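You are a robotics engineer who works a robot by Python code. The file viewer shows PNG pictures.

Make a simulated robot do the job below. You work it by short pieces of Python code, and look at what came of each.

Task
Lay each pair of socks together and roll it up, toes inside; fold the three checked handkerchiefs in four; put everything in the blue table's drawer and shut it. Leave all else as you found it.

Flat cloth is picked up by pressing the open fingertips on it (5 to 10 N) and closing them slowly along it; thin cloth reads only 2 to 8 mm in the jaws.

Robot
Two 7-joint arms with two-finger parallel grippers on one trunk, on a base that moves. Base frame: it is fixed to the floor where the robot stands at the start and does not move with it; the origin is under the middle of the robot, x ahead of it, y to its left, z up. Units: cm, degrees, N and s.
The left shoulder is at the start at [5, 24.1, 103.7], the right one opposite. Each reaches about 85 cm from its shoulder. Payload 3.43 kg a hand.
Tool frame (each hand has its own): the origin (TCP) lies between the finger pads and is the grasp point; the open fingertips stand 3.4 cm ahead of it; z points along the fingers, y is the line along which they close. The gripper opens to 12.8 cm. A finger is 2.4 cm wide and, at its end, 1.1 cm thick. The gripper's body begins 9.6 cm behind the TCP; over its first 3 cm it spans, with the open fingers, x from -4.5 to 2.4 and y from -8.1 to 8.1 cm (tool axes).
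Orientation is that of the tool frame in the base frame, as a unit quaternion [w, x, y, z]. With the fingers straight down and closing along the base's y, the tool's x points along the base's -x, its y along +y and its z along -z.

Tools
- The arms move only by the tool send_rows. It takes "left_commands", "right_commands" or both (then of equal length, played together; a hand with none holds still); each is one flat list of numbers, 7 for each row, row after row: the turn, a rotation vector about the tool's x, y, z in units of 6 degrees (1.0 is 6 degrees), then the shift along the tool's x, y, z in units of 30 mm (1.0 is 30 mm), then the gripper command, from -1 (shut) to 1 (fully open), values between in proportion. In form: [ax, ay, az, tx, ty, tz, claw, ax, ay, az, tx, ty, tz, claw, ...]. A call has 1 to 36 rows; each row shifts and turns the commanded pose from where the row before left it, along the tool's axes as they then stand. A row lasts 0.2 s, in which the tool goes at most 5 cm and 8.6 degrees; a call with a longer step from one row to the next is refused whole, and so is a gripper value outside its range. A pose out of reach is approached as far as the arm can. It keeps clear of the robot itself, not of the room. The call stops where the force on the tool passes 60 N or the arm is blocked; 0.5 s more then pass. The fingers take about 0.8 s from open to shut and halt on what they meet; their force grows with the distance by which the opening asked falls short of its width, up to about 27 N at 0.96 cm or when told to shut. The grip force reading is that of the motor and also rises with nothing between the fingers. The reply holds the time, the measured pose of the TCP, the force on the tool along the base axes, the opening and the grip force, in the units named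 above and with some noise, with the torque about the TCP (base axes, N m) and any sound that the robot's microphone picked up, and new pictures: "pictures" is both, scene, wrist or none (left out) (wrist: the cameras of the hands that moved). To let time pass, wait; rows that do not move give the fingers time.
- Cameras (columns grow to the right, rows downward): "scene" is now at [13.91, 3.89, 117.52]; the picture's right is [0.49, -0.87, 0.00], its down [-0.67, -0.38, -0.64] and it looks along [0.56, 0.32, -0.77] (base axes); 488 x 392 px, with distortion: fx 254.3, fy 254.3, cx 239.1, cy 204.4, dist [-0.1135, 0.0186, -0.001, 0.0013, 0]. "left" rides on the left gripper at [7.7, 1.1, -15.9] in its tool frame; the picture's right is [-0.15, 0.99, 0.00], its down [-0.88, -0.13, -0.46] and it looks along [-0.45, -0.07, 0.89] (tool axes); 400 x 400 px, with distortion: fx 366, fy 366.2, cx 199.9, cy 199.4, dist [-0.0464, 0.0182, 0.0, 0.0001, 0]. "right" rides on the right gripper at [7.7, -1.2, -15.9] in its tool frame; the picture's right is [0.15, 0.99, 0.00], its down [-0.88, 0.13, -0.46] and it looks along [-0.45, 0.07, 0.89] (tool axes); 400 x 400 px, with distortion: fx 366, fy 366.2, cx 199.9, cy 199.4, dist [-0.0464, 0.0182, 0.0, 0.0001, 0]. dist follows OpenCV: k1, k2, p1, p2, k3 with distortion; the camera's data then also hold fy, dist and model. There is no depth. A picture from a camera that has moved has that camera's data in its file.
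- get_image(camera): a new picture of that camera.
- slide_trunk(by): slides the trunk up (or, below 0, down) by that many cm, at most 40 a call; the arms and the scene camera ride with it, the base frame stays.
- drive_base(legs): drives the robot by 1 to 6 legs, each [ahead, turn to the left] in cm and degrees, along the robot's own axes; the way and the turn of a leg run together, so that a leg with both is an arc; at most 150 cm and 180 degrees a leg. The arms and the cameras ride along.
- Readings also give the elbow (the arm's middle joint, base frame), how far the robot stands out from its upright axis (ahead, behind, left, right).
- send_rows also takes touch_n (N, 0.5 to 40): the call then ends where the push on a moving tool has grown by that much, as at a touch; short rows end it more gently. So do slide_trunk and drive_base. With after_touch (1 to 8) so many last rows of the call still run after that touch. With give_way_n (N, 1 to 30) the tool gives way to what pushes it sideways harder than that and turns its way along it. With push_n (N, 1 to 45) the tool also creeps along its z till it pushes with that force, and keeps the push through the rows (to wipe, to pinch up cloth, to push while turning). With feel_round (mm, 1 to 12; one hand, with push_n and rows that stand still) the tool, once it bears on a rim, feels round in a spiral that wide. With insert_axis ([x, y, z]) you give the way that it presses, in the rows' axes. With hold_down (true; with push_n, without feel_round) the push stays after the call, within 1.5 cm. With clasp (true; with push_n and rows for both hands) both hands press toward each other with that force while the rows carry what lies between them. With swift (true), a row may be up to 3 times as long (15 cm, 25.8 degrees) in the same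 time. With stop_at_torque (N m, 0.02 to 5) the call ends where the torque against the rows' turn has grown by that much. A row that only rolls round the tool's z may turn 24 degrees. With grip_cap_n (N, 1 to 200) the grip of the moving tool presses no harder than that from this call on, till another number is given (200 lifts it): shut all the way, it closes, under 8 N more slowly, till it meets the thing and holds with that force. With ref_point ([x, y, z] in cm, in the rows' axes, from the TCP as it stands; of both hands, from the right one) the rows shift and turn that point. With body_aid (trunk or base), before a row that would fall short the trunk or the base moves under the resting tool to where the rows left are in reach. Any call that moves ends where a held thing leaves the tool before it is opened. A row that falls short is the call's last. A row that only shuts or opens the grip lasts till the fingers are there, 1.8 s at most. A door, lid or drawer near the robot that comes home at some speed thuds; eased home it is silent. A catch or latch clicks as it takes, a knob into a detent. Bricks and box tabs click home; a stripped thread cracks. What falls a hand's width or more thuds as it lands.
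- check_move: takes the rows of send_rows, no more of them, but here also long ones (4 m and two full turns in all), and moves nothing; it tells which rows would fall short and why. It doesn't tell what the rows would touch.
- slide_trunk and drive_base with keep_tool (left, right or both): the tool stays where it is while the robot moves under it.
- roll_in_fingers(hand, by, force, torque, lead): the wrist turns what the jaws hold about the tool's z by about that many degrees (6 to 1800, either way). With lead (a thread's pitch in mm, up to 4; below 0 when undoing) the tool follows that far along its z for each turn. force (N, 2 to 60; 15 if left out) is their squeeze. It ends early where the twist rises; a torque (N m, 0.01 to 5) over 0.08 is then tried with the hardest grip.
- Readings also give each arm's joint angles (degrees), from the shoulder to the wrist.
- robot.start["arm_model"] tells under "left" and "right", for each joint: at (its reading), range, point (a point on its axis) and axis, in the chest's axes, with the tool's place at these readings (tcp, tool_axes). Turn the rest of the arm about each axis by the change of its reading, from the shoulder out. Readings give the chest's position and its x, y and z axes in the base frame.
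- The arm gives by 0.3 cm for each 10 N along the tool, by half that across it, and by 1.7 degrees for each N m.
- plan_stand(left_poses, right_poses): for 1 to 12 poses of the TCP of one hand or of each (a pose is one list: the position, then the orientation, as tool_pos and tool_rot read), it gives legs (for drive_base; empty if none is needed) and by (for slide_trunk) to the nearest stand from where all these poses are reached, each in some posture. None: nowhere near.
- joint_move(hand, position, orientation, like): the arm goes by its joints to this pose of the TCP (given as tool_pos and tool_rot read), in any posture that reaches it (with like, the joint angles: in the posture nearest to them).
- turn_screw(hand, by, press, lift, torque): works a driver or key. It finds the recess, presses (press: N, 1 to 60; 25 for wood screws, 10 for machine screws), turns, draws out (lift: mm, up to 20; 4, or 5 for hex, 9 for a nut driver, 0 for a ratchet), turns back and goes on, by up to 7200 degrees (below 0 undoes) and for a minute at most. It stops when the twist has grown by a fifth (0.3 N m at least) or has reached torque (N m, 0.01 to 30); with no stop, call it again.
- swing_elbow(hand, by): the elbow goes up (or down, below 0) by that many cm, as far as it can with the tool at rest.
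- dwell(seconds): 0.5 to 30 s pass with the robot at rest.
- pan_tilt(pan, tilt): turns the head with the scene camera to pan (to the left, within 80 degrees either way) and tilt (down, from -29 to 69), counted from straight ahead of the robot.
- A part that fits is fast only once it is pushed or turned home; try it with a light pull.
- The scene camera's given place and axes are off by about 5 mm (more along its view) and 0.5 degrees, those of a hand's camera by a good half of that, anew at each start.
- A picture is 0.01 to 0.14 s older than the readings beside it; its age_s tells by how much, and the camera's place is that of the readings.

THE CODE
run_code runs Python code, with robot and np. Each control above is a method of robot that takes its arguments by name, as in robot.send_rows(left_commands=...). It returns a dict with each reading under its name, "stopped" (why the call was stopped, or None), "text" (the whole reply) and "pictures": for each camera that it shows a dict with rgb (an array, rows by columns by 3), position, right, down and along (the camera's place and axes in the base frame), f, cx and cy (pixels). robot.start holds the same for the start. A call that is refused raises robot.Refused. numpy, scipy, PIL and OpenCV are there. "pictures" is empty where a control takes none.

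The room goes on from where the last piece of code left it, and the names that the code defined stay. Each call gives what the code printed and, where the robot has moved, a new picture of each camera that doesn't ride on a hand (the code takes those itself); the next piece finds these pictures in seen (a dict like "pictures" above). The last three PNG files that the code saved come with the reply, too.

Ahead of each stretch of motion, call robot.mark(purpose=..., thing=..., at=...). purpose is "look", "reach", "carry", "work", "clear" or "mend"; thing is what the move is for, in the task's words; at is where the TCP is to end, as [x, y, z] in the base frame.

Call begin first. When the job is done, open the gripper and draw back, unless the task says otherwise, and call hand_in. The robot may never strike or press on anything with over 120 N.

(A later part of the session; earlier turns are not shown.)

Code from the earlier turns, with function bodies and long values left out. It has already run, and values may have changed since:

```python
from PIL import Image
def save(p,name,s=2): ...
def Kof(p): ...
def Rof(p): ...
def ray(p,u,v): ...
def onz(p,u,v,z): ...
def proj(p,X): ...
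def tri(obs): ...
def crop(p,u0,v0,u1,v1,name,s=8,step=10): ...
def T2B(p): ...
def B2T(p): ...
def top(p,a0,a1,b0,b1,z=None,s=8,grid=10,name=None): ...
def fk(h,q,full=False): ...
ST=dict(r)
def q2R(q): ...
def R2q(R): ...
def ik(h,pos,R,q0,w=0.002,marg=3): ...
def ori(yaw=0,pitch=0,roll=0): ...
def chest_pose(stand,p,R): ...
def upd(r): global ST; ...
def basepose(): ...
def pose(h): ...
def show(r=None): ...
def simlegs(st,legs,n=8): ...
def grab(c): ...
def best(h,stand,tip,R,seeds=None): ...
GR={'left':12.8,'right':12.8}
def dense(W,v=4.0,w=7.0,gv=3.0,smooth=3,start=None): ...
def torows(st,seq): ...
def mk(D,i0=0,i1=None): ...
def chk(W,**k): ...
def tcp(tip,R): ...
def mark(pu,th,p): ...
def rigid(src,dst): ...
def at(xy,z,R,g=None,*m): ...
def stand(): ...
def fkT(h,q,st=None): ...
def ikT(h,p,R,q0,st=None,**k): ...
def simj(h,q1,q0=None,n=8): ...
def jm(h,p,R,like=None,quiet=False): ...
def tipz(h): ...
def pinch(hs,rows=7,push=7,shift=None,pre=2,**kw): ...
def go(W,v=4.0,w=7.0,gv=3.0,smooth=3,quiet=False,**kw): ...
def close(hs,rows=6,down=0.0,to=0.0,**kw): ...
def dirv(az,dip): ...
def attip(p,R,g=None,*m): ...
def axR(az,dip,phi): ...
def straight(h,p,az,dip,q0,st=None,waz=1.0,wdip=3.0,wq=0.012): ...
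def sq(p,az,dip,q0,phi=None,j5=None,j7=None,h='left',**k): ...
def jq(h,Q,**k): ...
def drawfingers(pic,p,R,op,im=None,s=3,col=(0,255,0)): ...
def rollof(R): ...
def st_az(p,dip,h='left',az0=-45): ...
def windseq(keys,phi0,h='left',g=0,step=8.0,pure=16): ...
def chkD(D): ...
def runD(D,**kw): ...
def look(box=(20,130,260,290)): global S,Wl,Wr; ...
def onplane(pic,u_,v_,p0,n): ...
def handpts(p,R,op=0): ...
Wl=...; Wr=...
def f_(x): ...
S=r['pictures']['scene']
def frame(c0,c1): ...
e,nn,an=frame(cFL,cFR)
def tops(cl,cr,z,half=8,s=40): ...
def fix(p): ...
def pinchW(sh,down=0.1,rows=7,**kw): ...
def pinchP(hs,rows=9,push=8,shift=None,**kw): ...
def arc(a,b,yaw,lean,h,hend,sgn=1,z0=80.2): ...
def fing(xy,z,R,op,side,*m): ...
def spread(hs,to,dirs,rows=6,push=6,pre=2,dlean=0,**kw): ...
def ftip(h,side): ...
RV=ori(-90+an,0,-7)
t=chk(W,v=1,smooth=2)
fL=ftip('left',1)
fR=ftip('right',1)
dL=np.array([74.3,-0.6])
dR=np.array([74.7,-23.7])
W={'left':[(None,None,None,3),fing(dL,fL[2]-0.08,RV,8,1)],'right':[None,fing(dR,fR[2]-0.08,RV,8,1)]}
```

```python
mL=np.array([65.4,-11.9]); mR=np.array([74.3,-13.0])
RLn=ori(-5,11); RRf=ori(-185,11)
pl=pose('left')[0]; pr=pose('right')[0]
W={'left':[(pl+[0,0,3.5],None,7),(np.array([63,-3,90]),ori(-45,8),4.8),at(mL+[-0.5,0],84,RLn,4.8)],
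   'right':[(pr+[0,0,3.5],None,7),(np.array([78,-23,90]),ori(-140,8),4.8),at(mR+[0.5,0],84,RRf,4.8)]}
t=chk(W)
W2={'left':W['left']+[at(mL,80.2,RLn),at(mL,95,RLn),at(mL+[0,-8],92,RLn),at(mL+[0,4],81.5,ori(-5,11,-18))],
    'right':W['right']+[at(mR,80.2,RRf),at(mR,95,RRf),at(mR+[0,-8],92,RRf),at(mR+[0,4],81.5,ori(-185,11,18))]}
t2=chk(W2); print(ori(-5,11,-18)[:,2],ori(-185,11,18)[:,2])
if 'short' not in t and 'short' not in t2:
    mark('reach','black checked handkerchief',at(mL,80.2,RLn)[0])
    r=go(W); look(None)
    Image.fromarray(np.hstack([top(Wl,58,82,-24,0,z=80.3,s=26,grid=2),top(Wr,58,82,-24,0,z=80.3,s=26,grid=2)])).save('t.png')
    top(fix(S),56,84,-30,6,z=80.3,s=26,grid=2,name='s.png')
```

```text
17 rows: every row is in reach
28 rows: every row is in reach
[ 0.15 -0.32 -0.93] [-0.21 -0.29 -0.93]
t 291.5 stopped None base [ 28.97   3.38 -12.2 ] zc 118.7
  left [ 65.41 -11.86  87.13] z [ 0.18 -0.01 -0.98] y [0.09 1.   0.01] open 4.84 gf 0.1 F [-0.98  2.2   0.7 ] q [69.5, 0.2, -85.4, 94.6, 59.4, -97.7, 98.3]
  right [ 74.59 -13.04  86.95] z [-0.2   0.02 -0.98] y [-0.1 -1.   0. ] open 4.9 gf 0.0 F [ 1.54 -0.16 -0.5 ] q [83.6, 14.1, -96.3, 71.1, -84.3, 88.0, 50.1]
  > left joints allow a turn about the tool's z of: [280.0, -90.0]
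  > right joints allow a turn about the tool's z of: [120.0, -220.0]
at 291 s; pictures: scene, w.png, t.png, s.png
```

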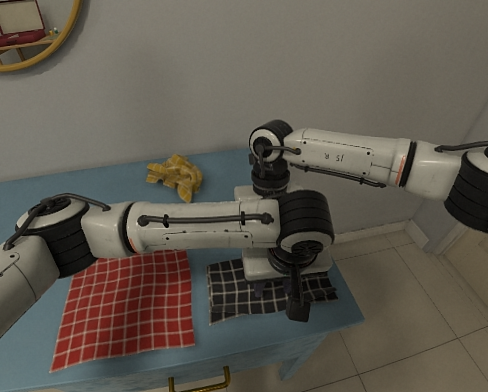

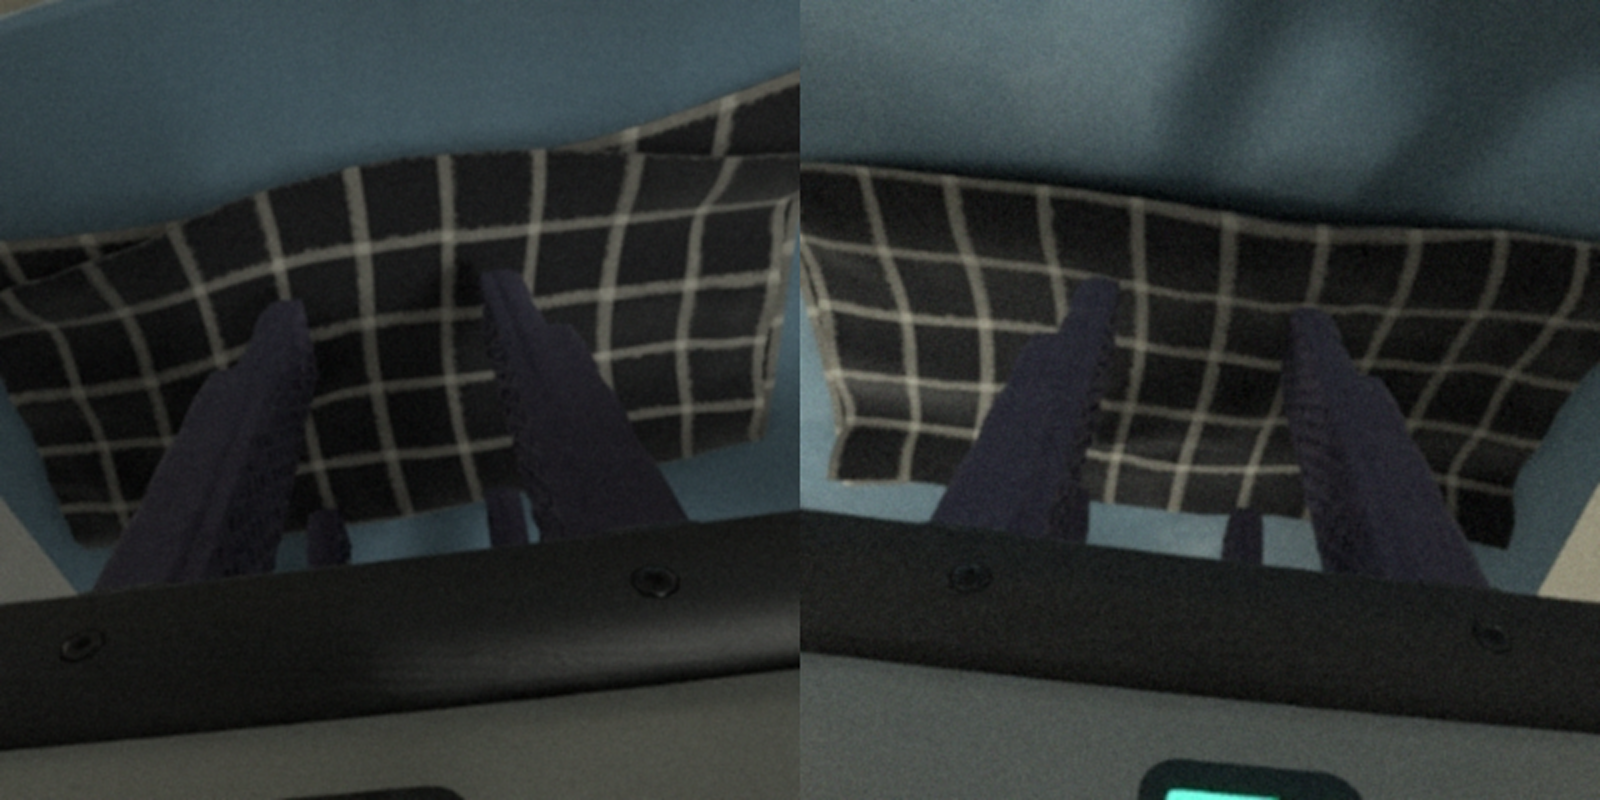

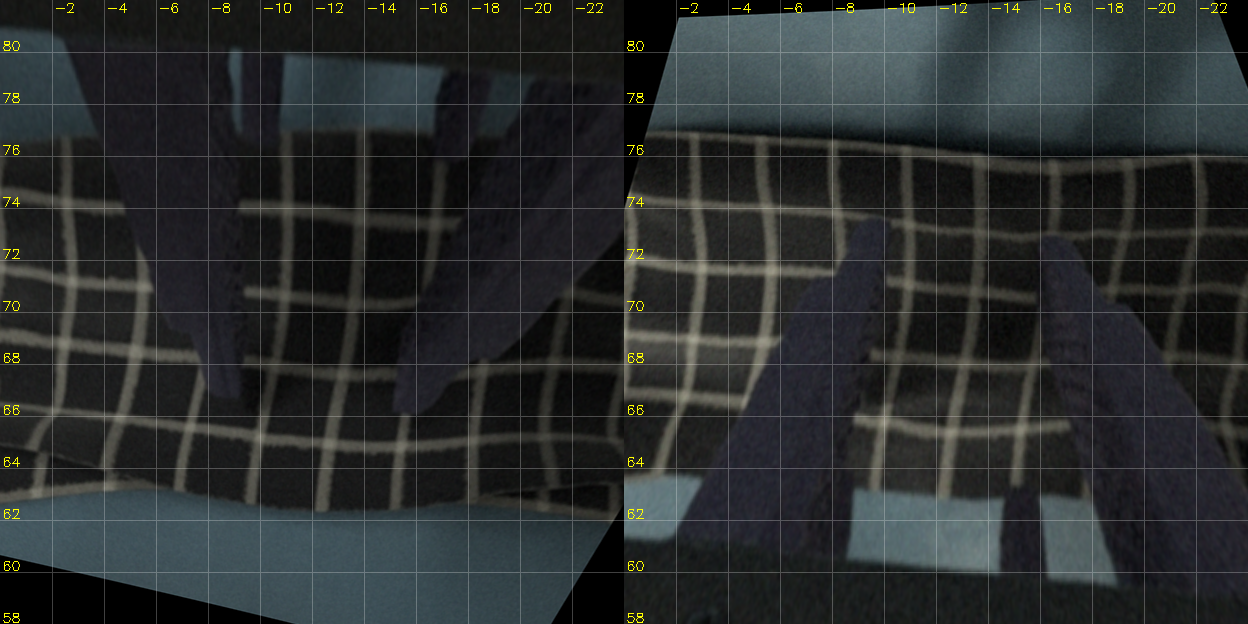

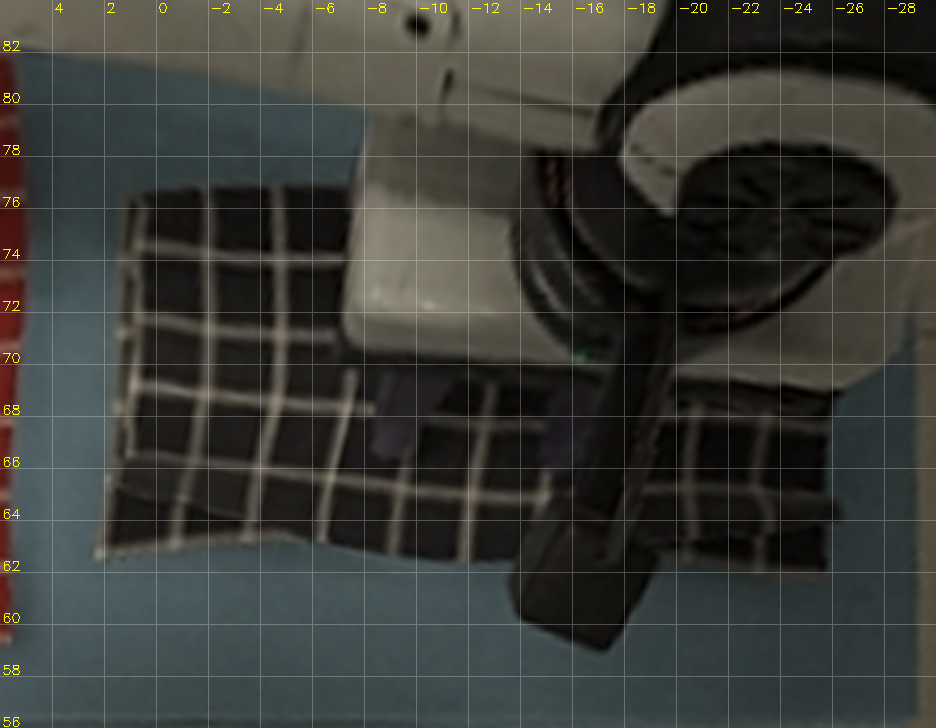

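```python
mL=np.array([65.2,-12.3]); mR=np.array([74.2,-13.55])
go({'left':[at(mL,81.2,RLn,4.8,2),at(mL,80.2,RLn,4.8,3)],'right':[at(mR,81.2,RRf,4.8,2),at(mR,80.2,RRf,4.8,3)]},v=2,smooth=1,quiet=True)
def pinchP(hs,rows=9,push=8,shift=None,**kw):
    cmd={}
    for h in hs:
        R=pose(h)[1]; g0=GR[h]/6.4-1; s=R.T@np.r_[(shift or {}).get(h,[0,0]),0]/3/rows; c=[0,0,0,0,0,0,g0]*3
        for i in range(rows):
            w=0.0 if np.linalg.norm(s)>0.02 else 0.12*(-1)**i*(i<rows-rows%2)   # a hair of turn keeps the rows at their normal length
            c+=[0,0,w*0,*s,g0+(-1-g0)*(i+1)/rows]
        c+=[0,0,0,0,0,0,-1]
        cmd[h+'_commands']=[float(x) for x in c]; GR[h]=0
    r=upd(robot.send_rows(**cmd,push_n=push,**kw)); show(r); return r
r=pinchP(['left','right'],rows=7,shift={'left':[-0.35,0],'right':[0.35,0]}); look(None)
```

```text
t 301.8 stopped None base [ 28.97   3.38 -12.2 ] zc 118.78
  left [ 65.46 -12.36  83.73] z [ 0.2  -0.03 -0.98] y [ 0.09  1.   -0.01] open 0.46 gf 3.8 F [4.02 0.71 7.3 ] q [66.7, -0.1, -89.0, 92.4, 55.1, -93.2, 98.3]
  right [ 73.96 -13.47  83.7 ] z [-0.2   0.02 -0.98] y [-0.08 -1.   -0.  ] open 0.38 gf 10.0 F [-3.82  0.93 10.  ] q [80.5, 14.5, -97.9, 71.0, -86.6, 84.9, 48.7]
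  > left joints allow a turn about the tool's z of: [280.0, -110.0]
  > right joints allow a turn about the tool's z of: [120.0, -220.0]
at 302 s; pictures: scene, w.png
```

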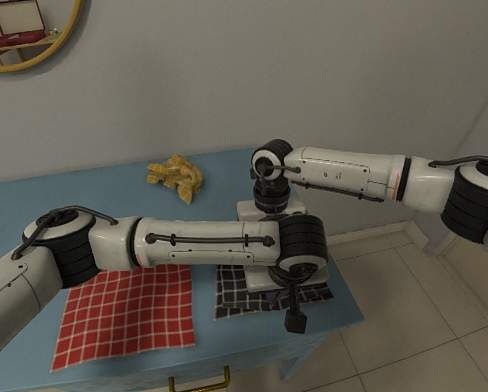

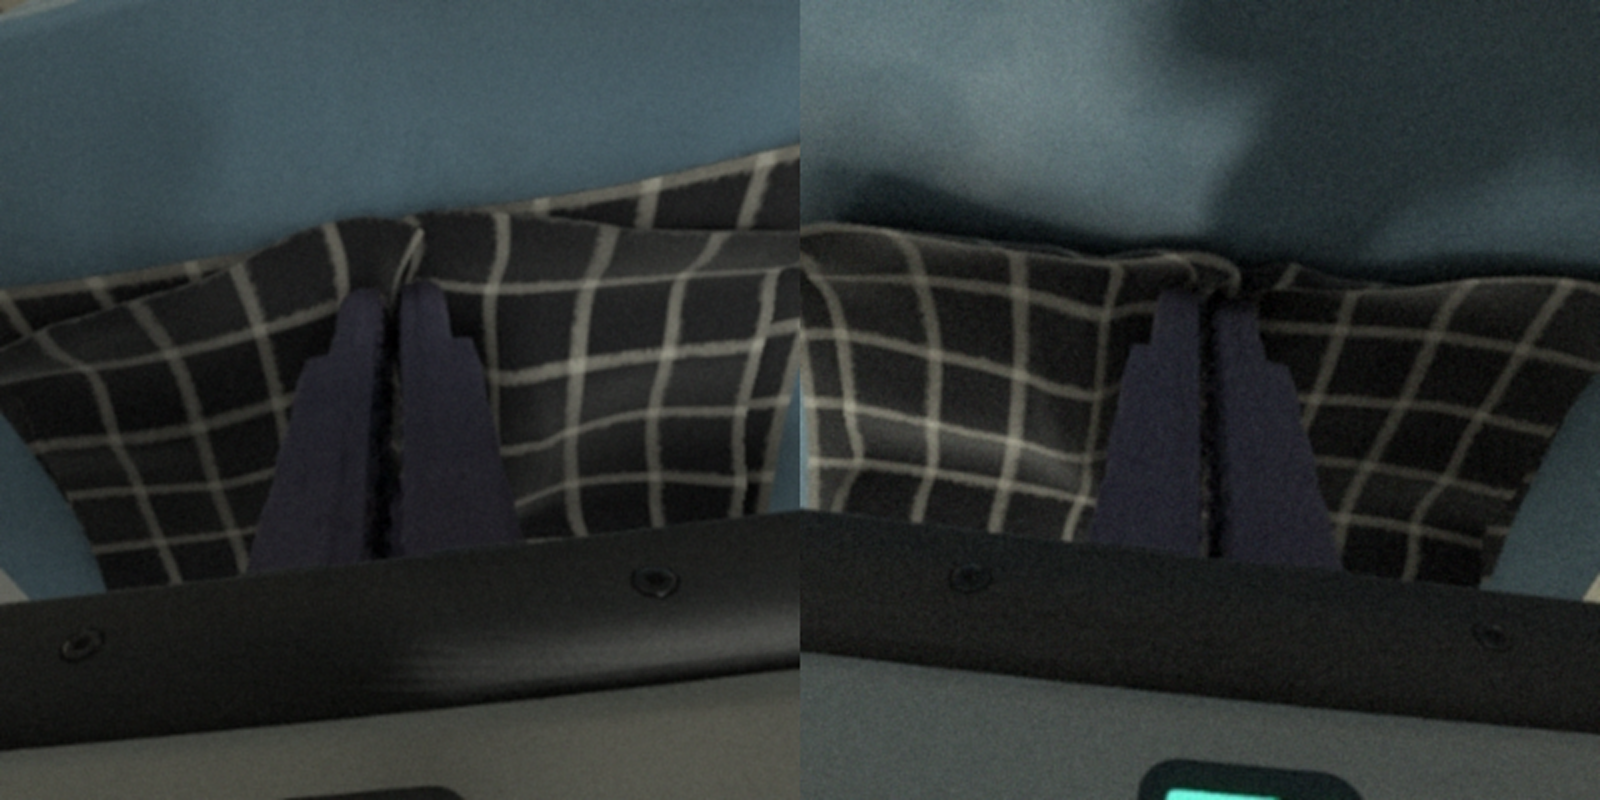

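```python
mL=pose('left')[0][:2]+[-0.3,0]; mR=pose('right')[0][:2]+[0.3,0]
def both(db,z,ln=0,op=None,da=0,*m):
    return at(mL+[da,db],z,ori(-5,11,-ln),op,*m),at(mR+[da,db],z,ori(-185,11,ln),op,*m)
def WW(*ks): return {'left':[k[0] for k in ks],'right':[k[1] for k in ks]}
mark('work','black checked handkerchief',both(-7,94)[0][0])
r=go(WW(both(0,84),both(-2.5,90),both(-7,94)),v=1.8); look((170,200,400,390))
```

```text
t 304.6 stopped None base [ 28.97   3.38 -12.2 ] zc 118.71
  left [ 65.47 -19.36  97.09] z [ 0.18 -0.01 -0.98] y [0.09 1.   0.  ] open 0.2 gf 27.2 F [ 0.   0.  -0.3] q [85.3, -13.9, -82.2, 77.3, 73.0, -99.1, 95.9]
  right [ 73.98 -20.55  97.13] z [-0.19  0.01 -0.98] y [-0.09 -1.    0.  ] open 0.2 gf 5.9 F [-0.23  1.91 -0.7 ] q [93.0, 26.0, -91.8, 78.8, -79.5, 97.6, 46.4]
  > left joints allow a turn about the tool's z of: [270.0, -80.0]
  > right joints allow a turn about the tool's z of: [130.0, -220.0]
at 305 s; pictures: scene, w.png, c.png
```

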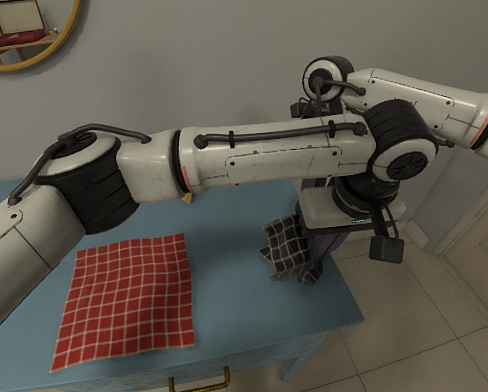

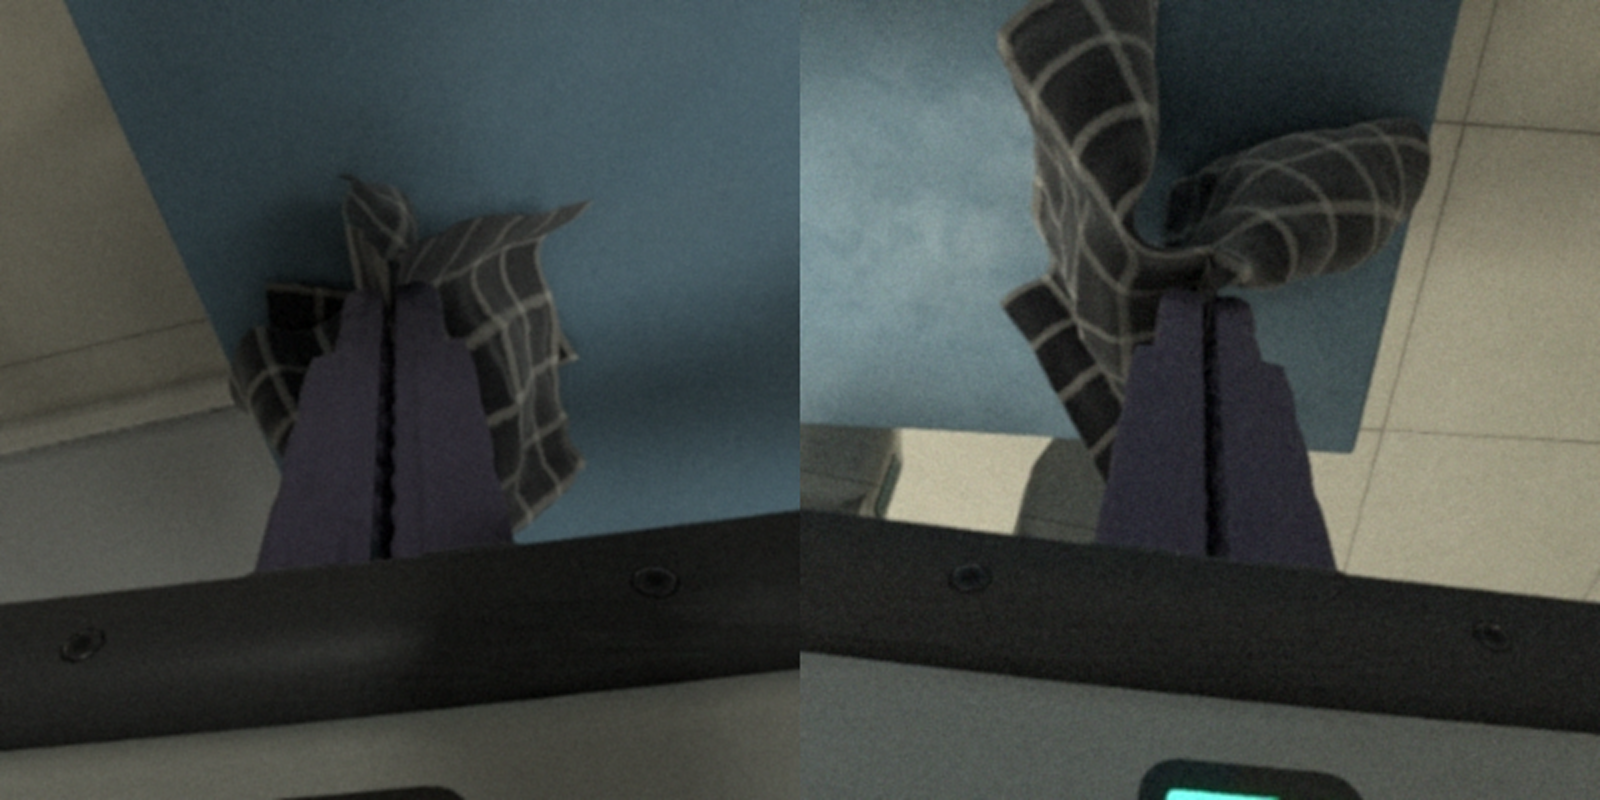

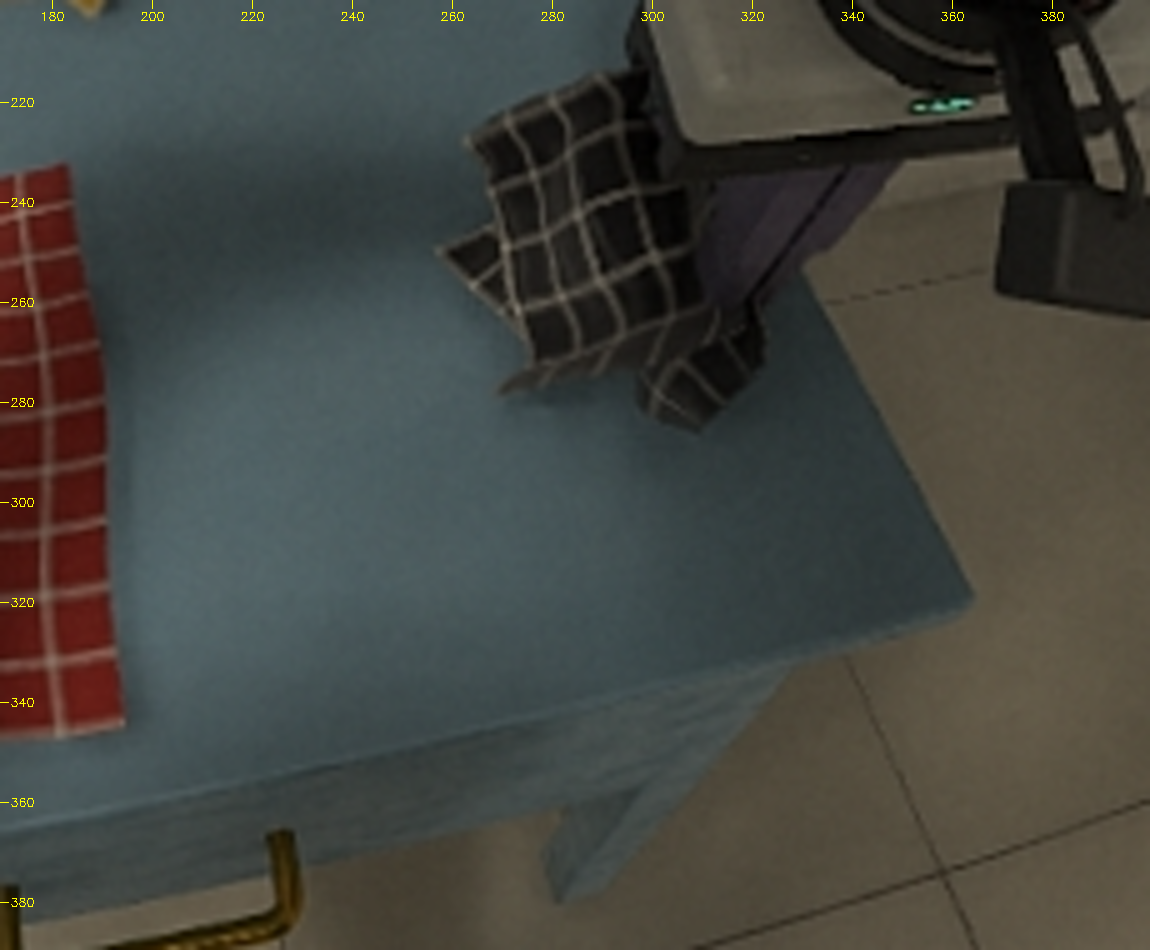

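```python
import inspect
look(None)
print(pose('left'),pose('right'),GR, basepose())
```

```text
(array([ 65.47, -19.36,  97.09]), array([[-0.98,  0.09,  0.18],
       [ 0.09,  1.  , -0.01],
       [-0.18,  0.  , -0.98]])) (array([ 73.98, -20.55,  97.13]), array([[ 0.98, -0.09, -0.19],
       [-0.09, -1.  ,  0.01],
       [-0.19,  0.  , -0.98]])) {'left': np.float64(0.0), 'right': np.float64(0.0)} [ 28.97   3.38 -12.2 ]
at 305 s; pictures: w.png
```

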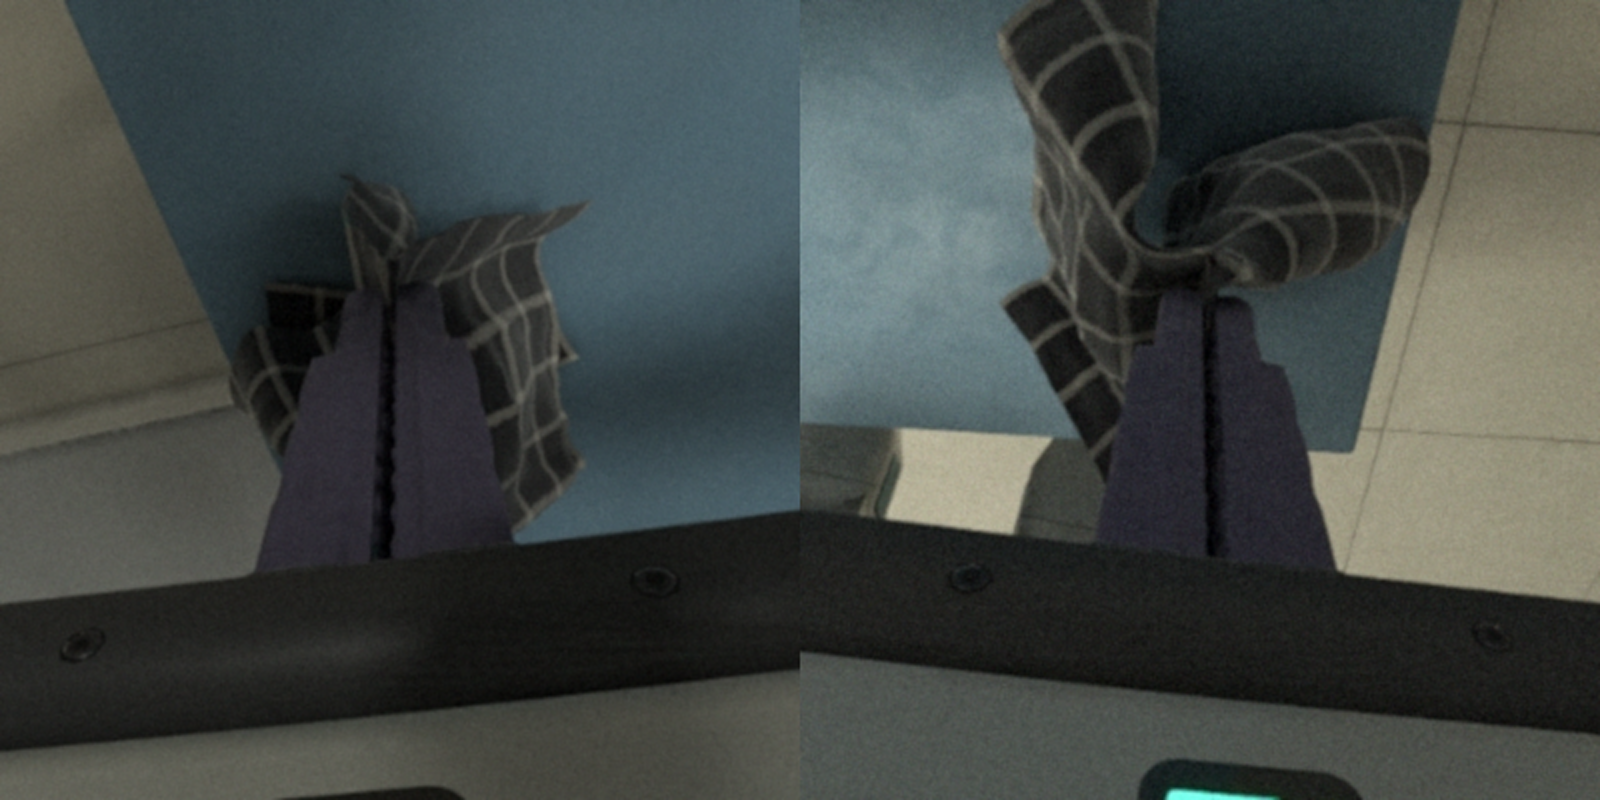

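```python
save(S['rgb'],'s.png',3)
for h in ['left','right']:
    print(h, proj(fix(S),T2B(pose(h)[0])[None]))
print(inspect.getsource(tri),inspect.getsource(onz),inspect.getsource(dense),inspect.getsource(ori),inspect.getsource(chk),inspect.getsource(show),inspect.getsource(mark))
```

```text
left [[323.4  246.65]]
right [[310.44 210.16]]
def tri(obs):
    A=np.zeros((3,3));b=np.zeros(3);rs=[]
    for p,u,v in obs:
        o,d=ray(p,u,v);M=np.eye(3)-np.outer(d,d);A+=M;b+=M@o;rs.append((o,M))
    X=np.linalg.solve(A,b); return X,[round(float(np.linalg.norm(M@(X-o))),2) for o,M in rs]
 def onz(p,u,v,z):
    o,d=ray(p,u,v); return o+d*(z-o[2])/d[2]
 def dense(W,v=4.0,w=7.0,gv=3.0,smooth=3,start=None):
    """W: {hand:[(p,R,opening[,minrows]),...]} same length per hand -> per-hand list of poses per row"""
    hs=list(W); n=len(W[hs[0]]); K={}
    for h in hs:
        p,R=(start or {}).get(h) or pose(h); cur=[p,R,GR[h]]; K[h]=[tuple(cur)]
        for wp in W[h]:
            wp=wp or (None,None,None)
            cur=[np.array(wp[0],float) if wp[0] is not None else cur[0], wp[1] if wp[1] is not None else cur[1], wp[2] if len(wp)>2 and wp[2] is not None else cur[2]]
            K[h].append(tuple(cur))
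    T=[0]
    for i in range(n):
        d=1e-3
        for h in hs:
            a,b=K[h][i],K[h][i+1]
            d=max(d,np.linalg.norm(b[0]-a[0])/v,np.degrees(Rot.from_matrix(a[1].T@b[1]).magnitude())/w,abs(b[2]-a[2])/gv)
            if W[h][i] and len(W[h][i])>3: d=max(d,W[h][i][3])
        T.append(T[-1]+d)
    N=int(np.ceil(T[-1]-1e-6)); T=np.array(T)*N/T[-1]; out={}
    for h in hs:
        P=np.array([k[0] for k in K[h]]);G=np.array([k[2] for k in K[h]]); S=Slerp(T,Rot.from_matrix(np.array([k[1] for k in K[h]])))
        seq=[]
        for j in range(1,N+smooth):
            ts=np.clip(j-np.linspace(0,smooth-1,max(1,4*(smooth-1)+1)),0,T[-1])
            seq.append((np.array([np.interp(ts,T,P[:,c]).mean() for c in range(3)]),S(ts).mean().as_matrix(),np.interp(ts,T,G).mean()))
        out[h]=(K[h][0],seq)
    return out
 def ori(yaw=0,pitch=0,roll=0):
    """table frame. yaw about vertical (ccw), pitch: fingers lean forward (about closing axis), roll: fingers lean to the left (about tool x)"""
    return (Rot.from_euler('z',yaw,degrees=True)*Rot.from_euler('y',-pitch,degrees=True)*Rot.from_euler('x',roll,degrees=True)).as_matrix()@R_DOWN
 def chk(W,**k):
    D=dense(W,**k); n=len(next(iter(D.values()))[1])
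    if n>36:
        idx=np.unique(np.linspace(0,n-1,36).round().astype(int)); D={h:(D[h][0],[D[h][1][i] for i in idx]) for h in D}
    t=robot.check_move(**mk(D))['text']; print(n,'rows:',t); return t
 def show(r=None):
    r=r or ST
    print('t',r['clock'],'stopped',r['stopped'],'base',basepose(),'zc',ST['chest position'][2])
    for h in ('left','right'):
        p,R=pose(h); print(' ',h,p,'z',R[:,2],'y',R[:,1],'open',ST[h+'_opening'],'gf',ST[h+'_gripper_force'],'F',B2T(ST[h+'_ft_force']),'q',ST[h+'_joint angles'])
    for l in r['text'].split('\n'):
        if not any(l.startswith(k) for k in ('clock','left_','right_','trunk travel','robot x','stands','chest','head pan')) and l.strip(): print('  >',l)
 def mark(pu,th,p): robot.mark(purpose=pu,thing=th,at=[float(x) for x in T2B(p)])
at 305 s; pictures: s.png
```

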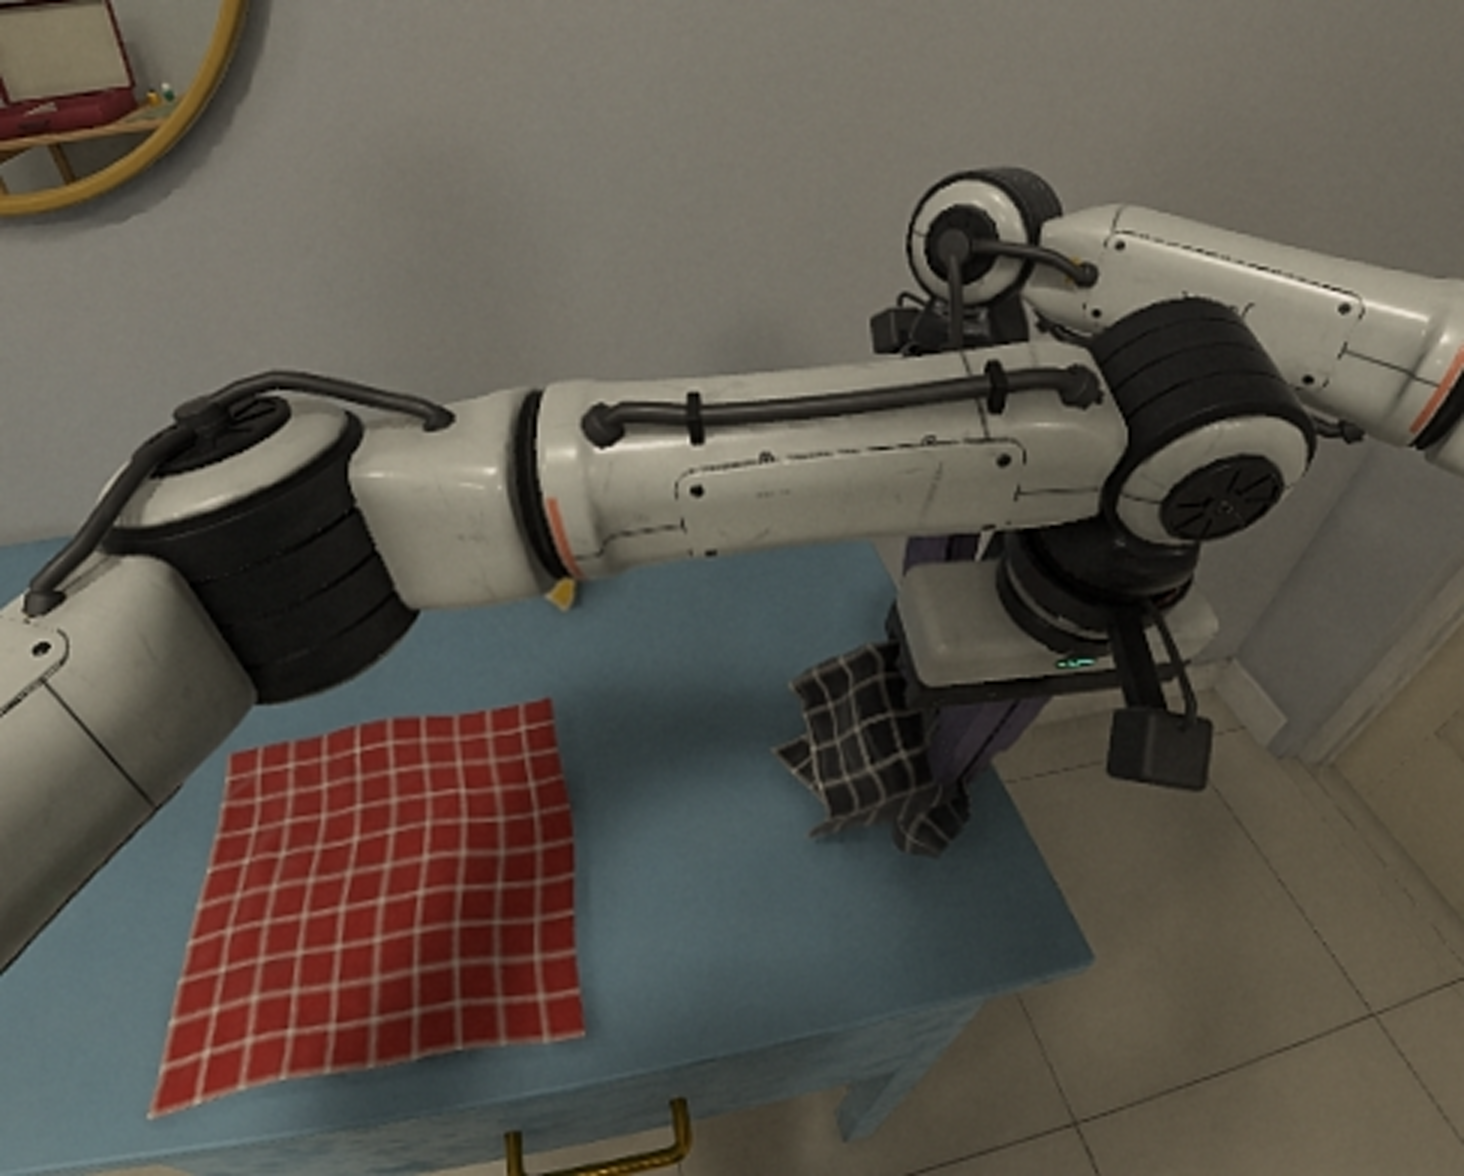

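```python
crop(S,240,190,350,300,'c.png',s=10,step=10)
crop(Wl,90,60,330,280,'l.png',s=5,step=20)
crop(Wr,80,0,330,260,'r.png',s=5,step=20)
```

```text
at 305 s; pictures: c.png, l.png, r.png
```

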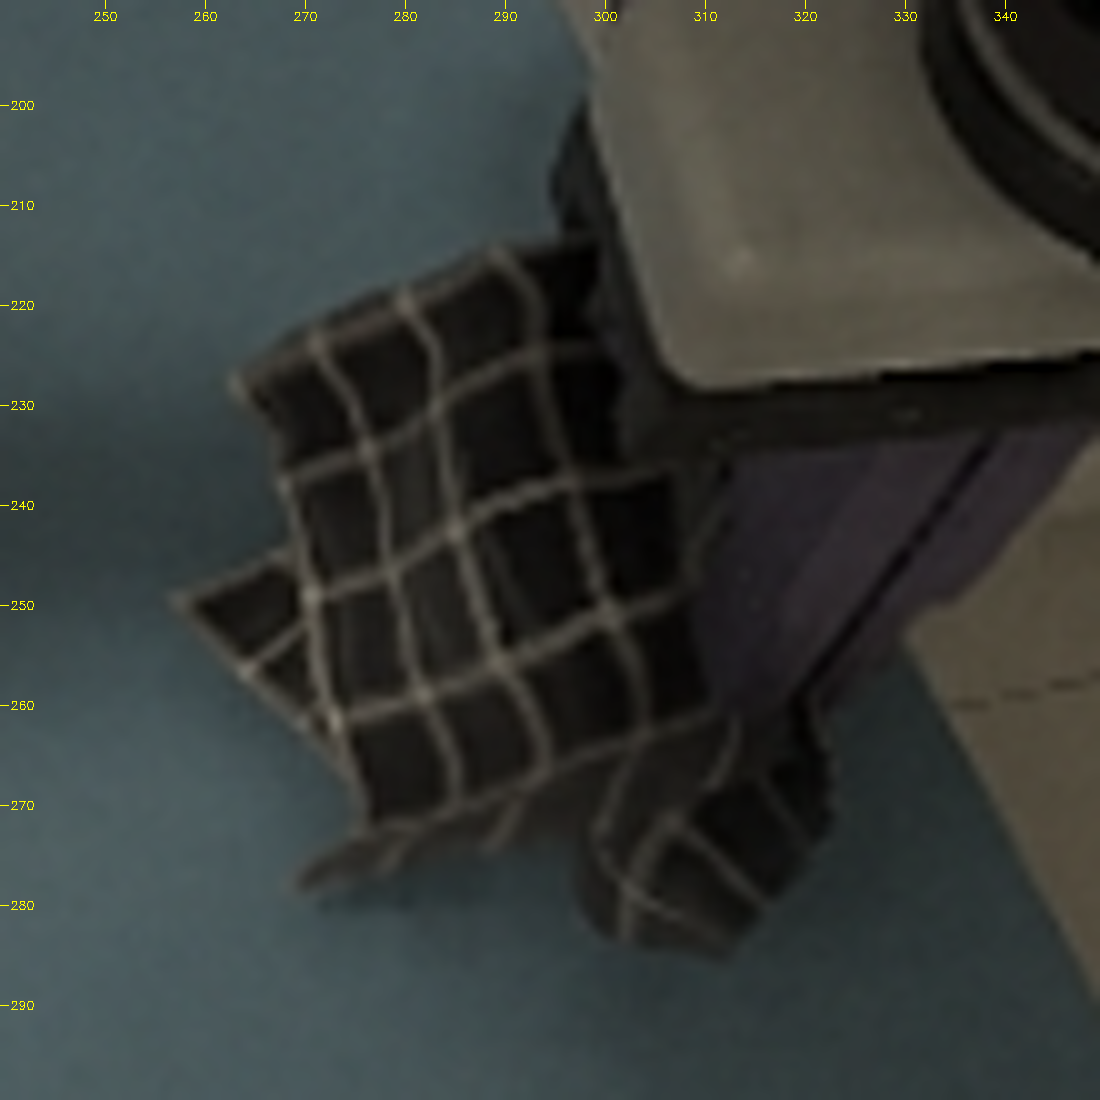

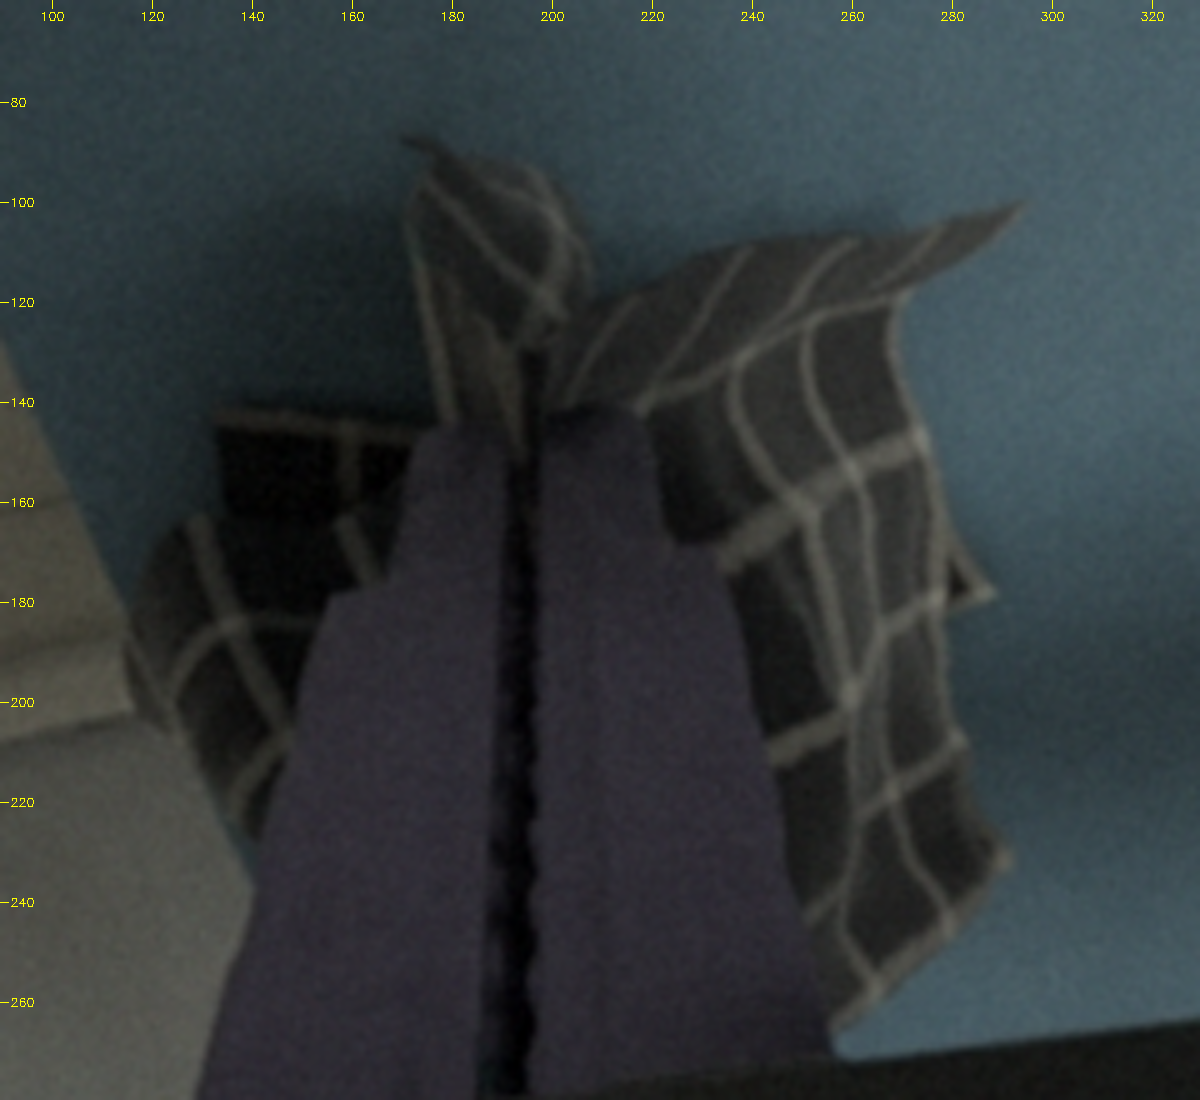

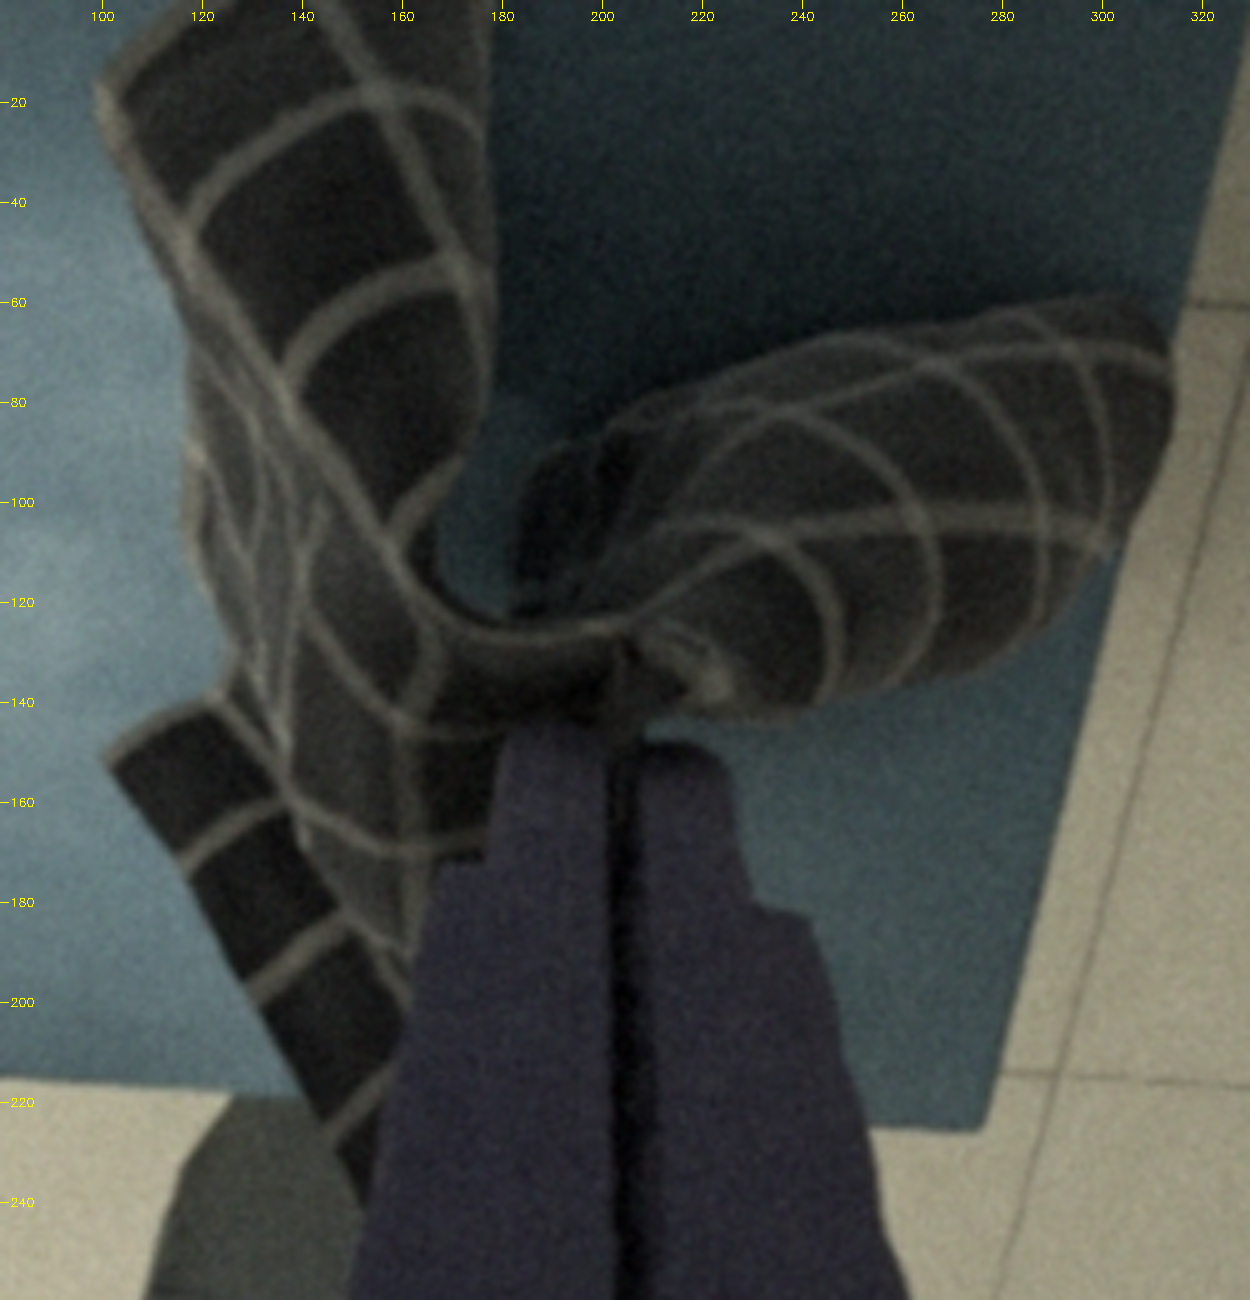

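```python
Sf=fix(S)
def T(*o):
    X,e=tri(list(o)); return np.round(B2T(X),1),e
print('A',T((Sf,263,227.5),(Wl,291,231),(Wr,99,17)))
print('B',T((Sf,276,272),(Wl,268,119)))
print('C',T((Sf,257,249.5),(Wl,289,178),(Wr,100,151)))
print('D',T((Sf,269,278),(Wl,295,100)))
print('E',T((Sf,313,285),(Wl,170,87)))
print('x1',T((Sf,281.5,259),(Wl,260,153)))
print('x2',T((Sf,289.5,255.5),(Wl,250,160)))
print('x3',T((Sf,271,249),(Wl,277,179)))
print('x4',T((Sf,273,261.5),(Wl,273,148)))
print('x5',T((Sf,302,278),(Wl,201,104)), T((Sf,307,271.5),(Wl,199,120)))
print('F',T((Wl,133,142),(Wr,312,70)), T((Wl,115,192),(Wr,312,70)), T((Wl,127,163),(Wr,312,70)))
for h in ['left','right']: print(h,tipz(h),ftip(h,1),ftip(h,-1))
```

```text
A (array([ 79.6, -13.6,  86.8]), [0.34, 0.12, 0.23])
B (array([ 70. , -13.9,  82.6]), [0.1, 0.1])
C (array([ 72. , -12.3,  88.8]), [2.55, 1.32, 1.42])
D (array([ 68.4, -11.7,  83.7]), [0.13, 0.13])
E (array([ 65.9, -21.5,  80.9]), [0.13, 0.13])
x1 (array([ 71.4, -15.3,  85.4]), [0.06, 0.06])
x2 (array([ 70.2, -16.3,  88.1]), [0.12, 0.12])
x3 (array([ 75. , -14.1,  84.5]), [0.04, 0.04])
x4 (array([ 72.5, -13.9,  83.2]), [0.02, 0.02])
x5 (array([ 67.5, -19.2,  82.2]), [0.13, 0.13]) (array([ 67.1, -19.4,  85.8]), [0.03, 0.03])
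F (array([ 73.3, -29.7,  74.6]), [1.45, 1.45]) (array([ 75. , -29.7,  80.8]), [0.35, 0.35]) (array([ 74.1, -29.7,  77.3]), [0.73, 0.73])
left 93.5650044282725 [ 66.13 -18.91  93.75] [ 66.04 -19.9   93.74]
right 93.60288314489608 [ 73.3  -20.99  93.79] [ 73.39 -20.    93.79]
at 305 s; pictures: none, as the robot has not moved
```

```python
print(mL,mR)
for ln in [30,40,50]:
    for db0 in [-9,-12]:
        W=WW(both(db0,95,ln),both(db0+3,91,ln),both(db0+8,86,ln),both(db0+13,82.5,ln*0.8),both(db0+15,81.5,ln*0.7))
        print(ln,db0); chk(W,v=3)
```

```text
[ 65.16 -12.36] [ 74.26 -13.47]
30 -9
13 rows: every row is in reach
30 -12
13 rows: every row is in reach
40 -9
15 rows: right hand would fall short: row 14 (row 14: the arm would meet the robot's body; short by 0.9 cm and 2.0 degrees; no clear posture reaches the last pose from here; it does with the base 20.0 cm ahead and 0.0 to the left and the trunk moved by -30.0; with body_aid the robot looks for a place from which the rows are in reach)
40 -12
15 rows: every row is in reach
50 -9
16 rows: right hand would fall short: row 12, 13, 14 (row 12: the arm would meet the robot's body; short by 2.0 cm and 0.0 degrees; no clear posture reaches the last pose from here; with body_aid the robot looks for a place from which the rows are in reach)
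50 -12
16 rows: right hand would fall short: row 14 (row 14: the arm would meet the robot's body; short by 1.9 cm and 4.0 degrees; no clear posture reaches the last pose from here; it does with the base 20.0 cm ahead and 0.0 to the left and the trunk moved by -30.0; with body_aid the robot looks for a place from which the rows are in reach)
at 305 s; pictures: scene
```

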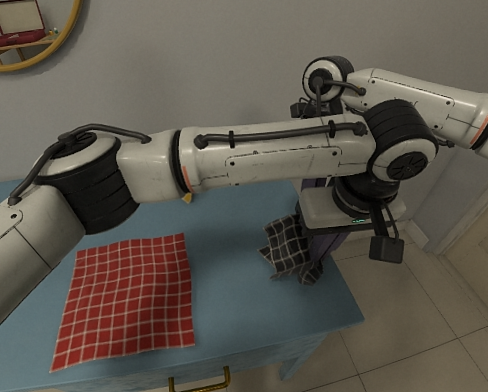

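```python
for ln in [35,42]:
    for db0 in [-18,-22,-25]:
        W=WW(both(db0,95,ln),both(db0,88,ln),both(db0+6,85,ln),both(-5,83,ln*0.9),both(1,81.5,30))
        print(ln,db0); chk(W,v=3)
```

```text
35 -18
16 rows: every row is in reach
35 -22
18 rows: every row is in reach
35 -25
19 rows: left hand would fall short: row 7, 8 (row 7: the arm would meet the robot's body; short by 1.0 cm and 2.0 degrees; another posture of the arm reaches the last pose; with body_aid the robot looks for a place from which the rows are in reach)
42 -18
17 rows: every row is in reach
42 -22
19 rows: every row is in reach
42 -25
20 rows: every row is in reach
at 305 s; pictures: scene
```

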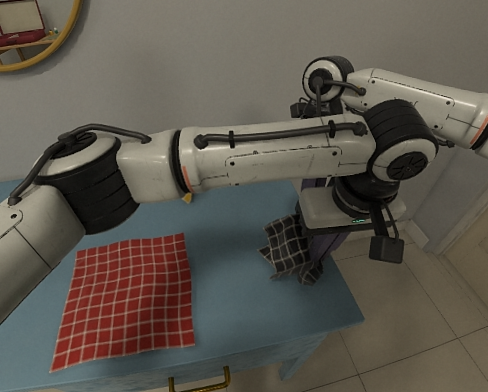

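```python
k=both(-22,95,42)
mark('work','black handkerchief',k[0][0])
r=go(WW(both(-11,96,14),k),v=3,w=6)
look(None)
crop(S,240,170,420,320,'c.png',s=7,step=10)
```

```text
t 307.8 stopped None base [ 28.97   3.38 -12.2 ] zc 118.71
  left [ 65.9  -32.15  97.72] z [ 0.08 -0.68 -0.73] y [ 0.19  0.73 -0.66] open 0.2 gf 26.8 F [-1.03  1.79 -0.4 ] q [71.1, -8.6, -76.7, 81.0, 57.3, -60.5, 89.8]
  right [ 73.92 -33.13  97.62] z [-0.2  -0.66 -0.73] y [ 0.06 -0.75  0.66] open 0.2 gf 5.5 F [0.98 2.84 0.3 ] q [105.1, 16.2, -121.9, 77.3, -90.8, 104.7, 43.0]
  > left joints allow a turn about the tool's z of: [160.0, -90.0]
  > right joints allow a turn about the tool's z of: [130.0, -210.0]
at 310 s; pictures: scene, w.png, c.png
```

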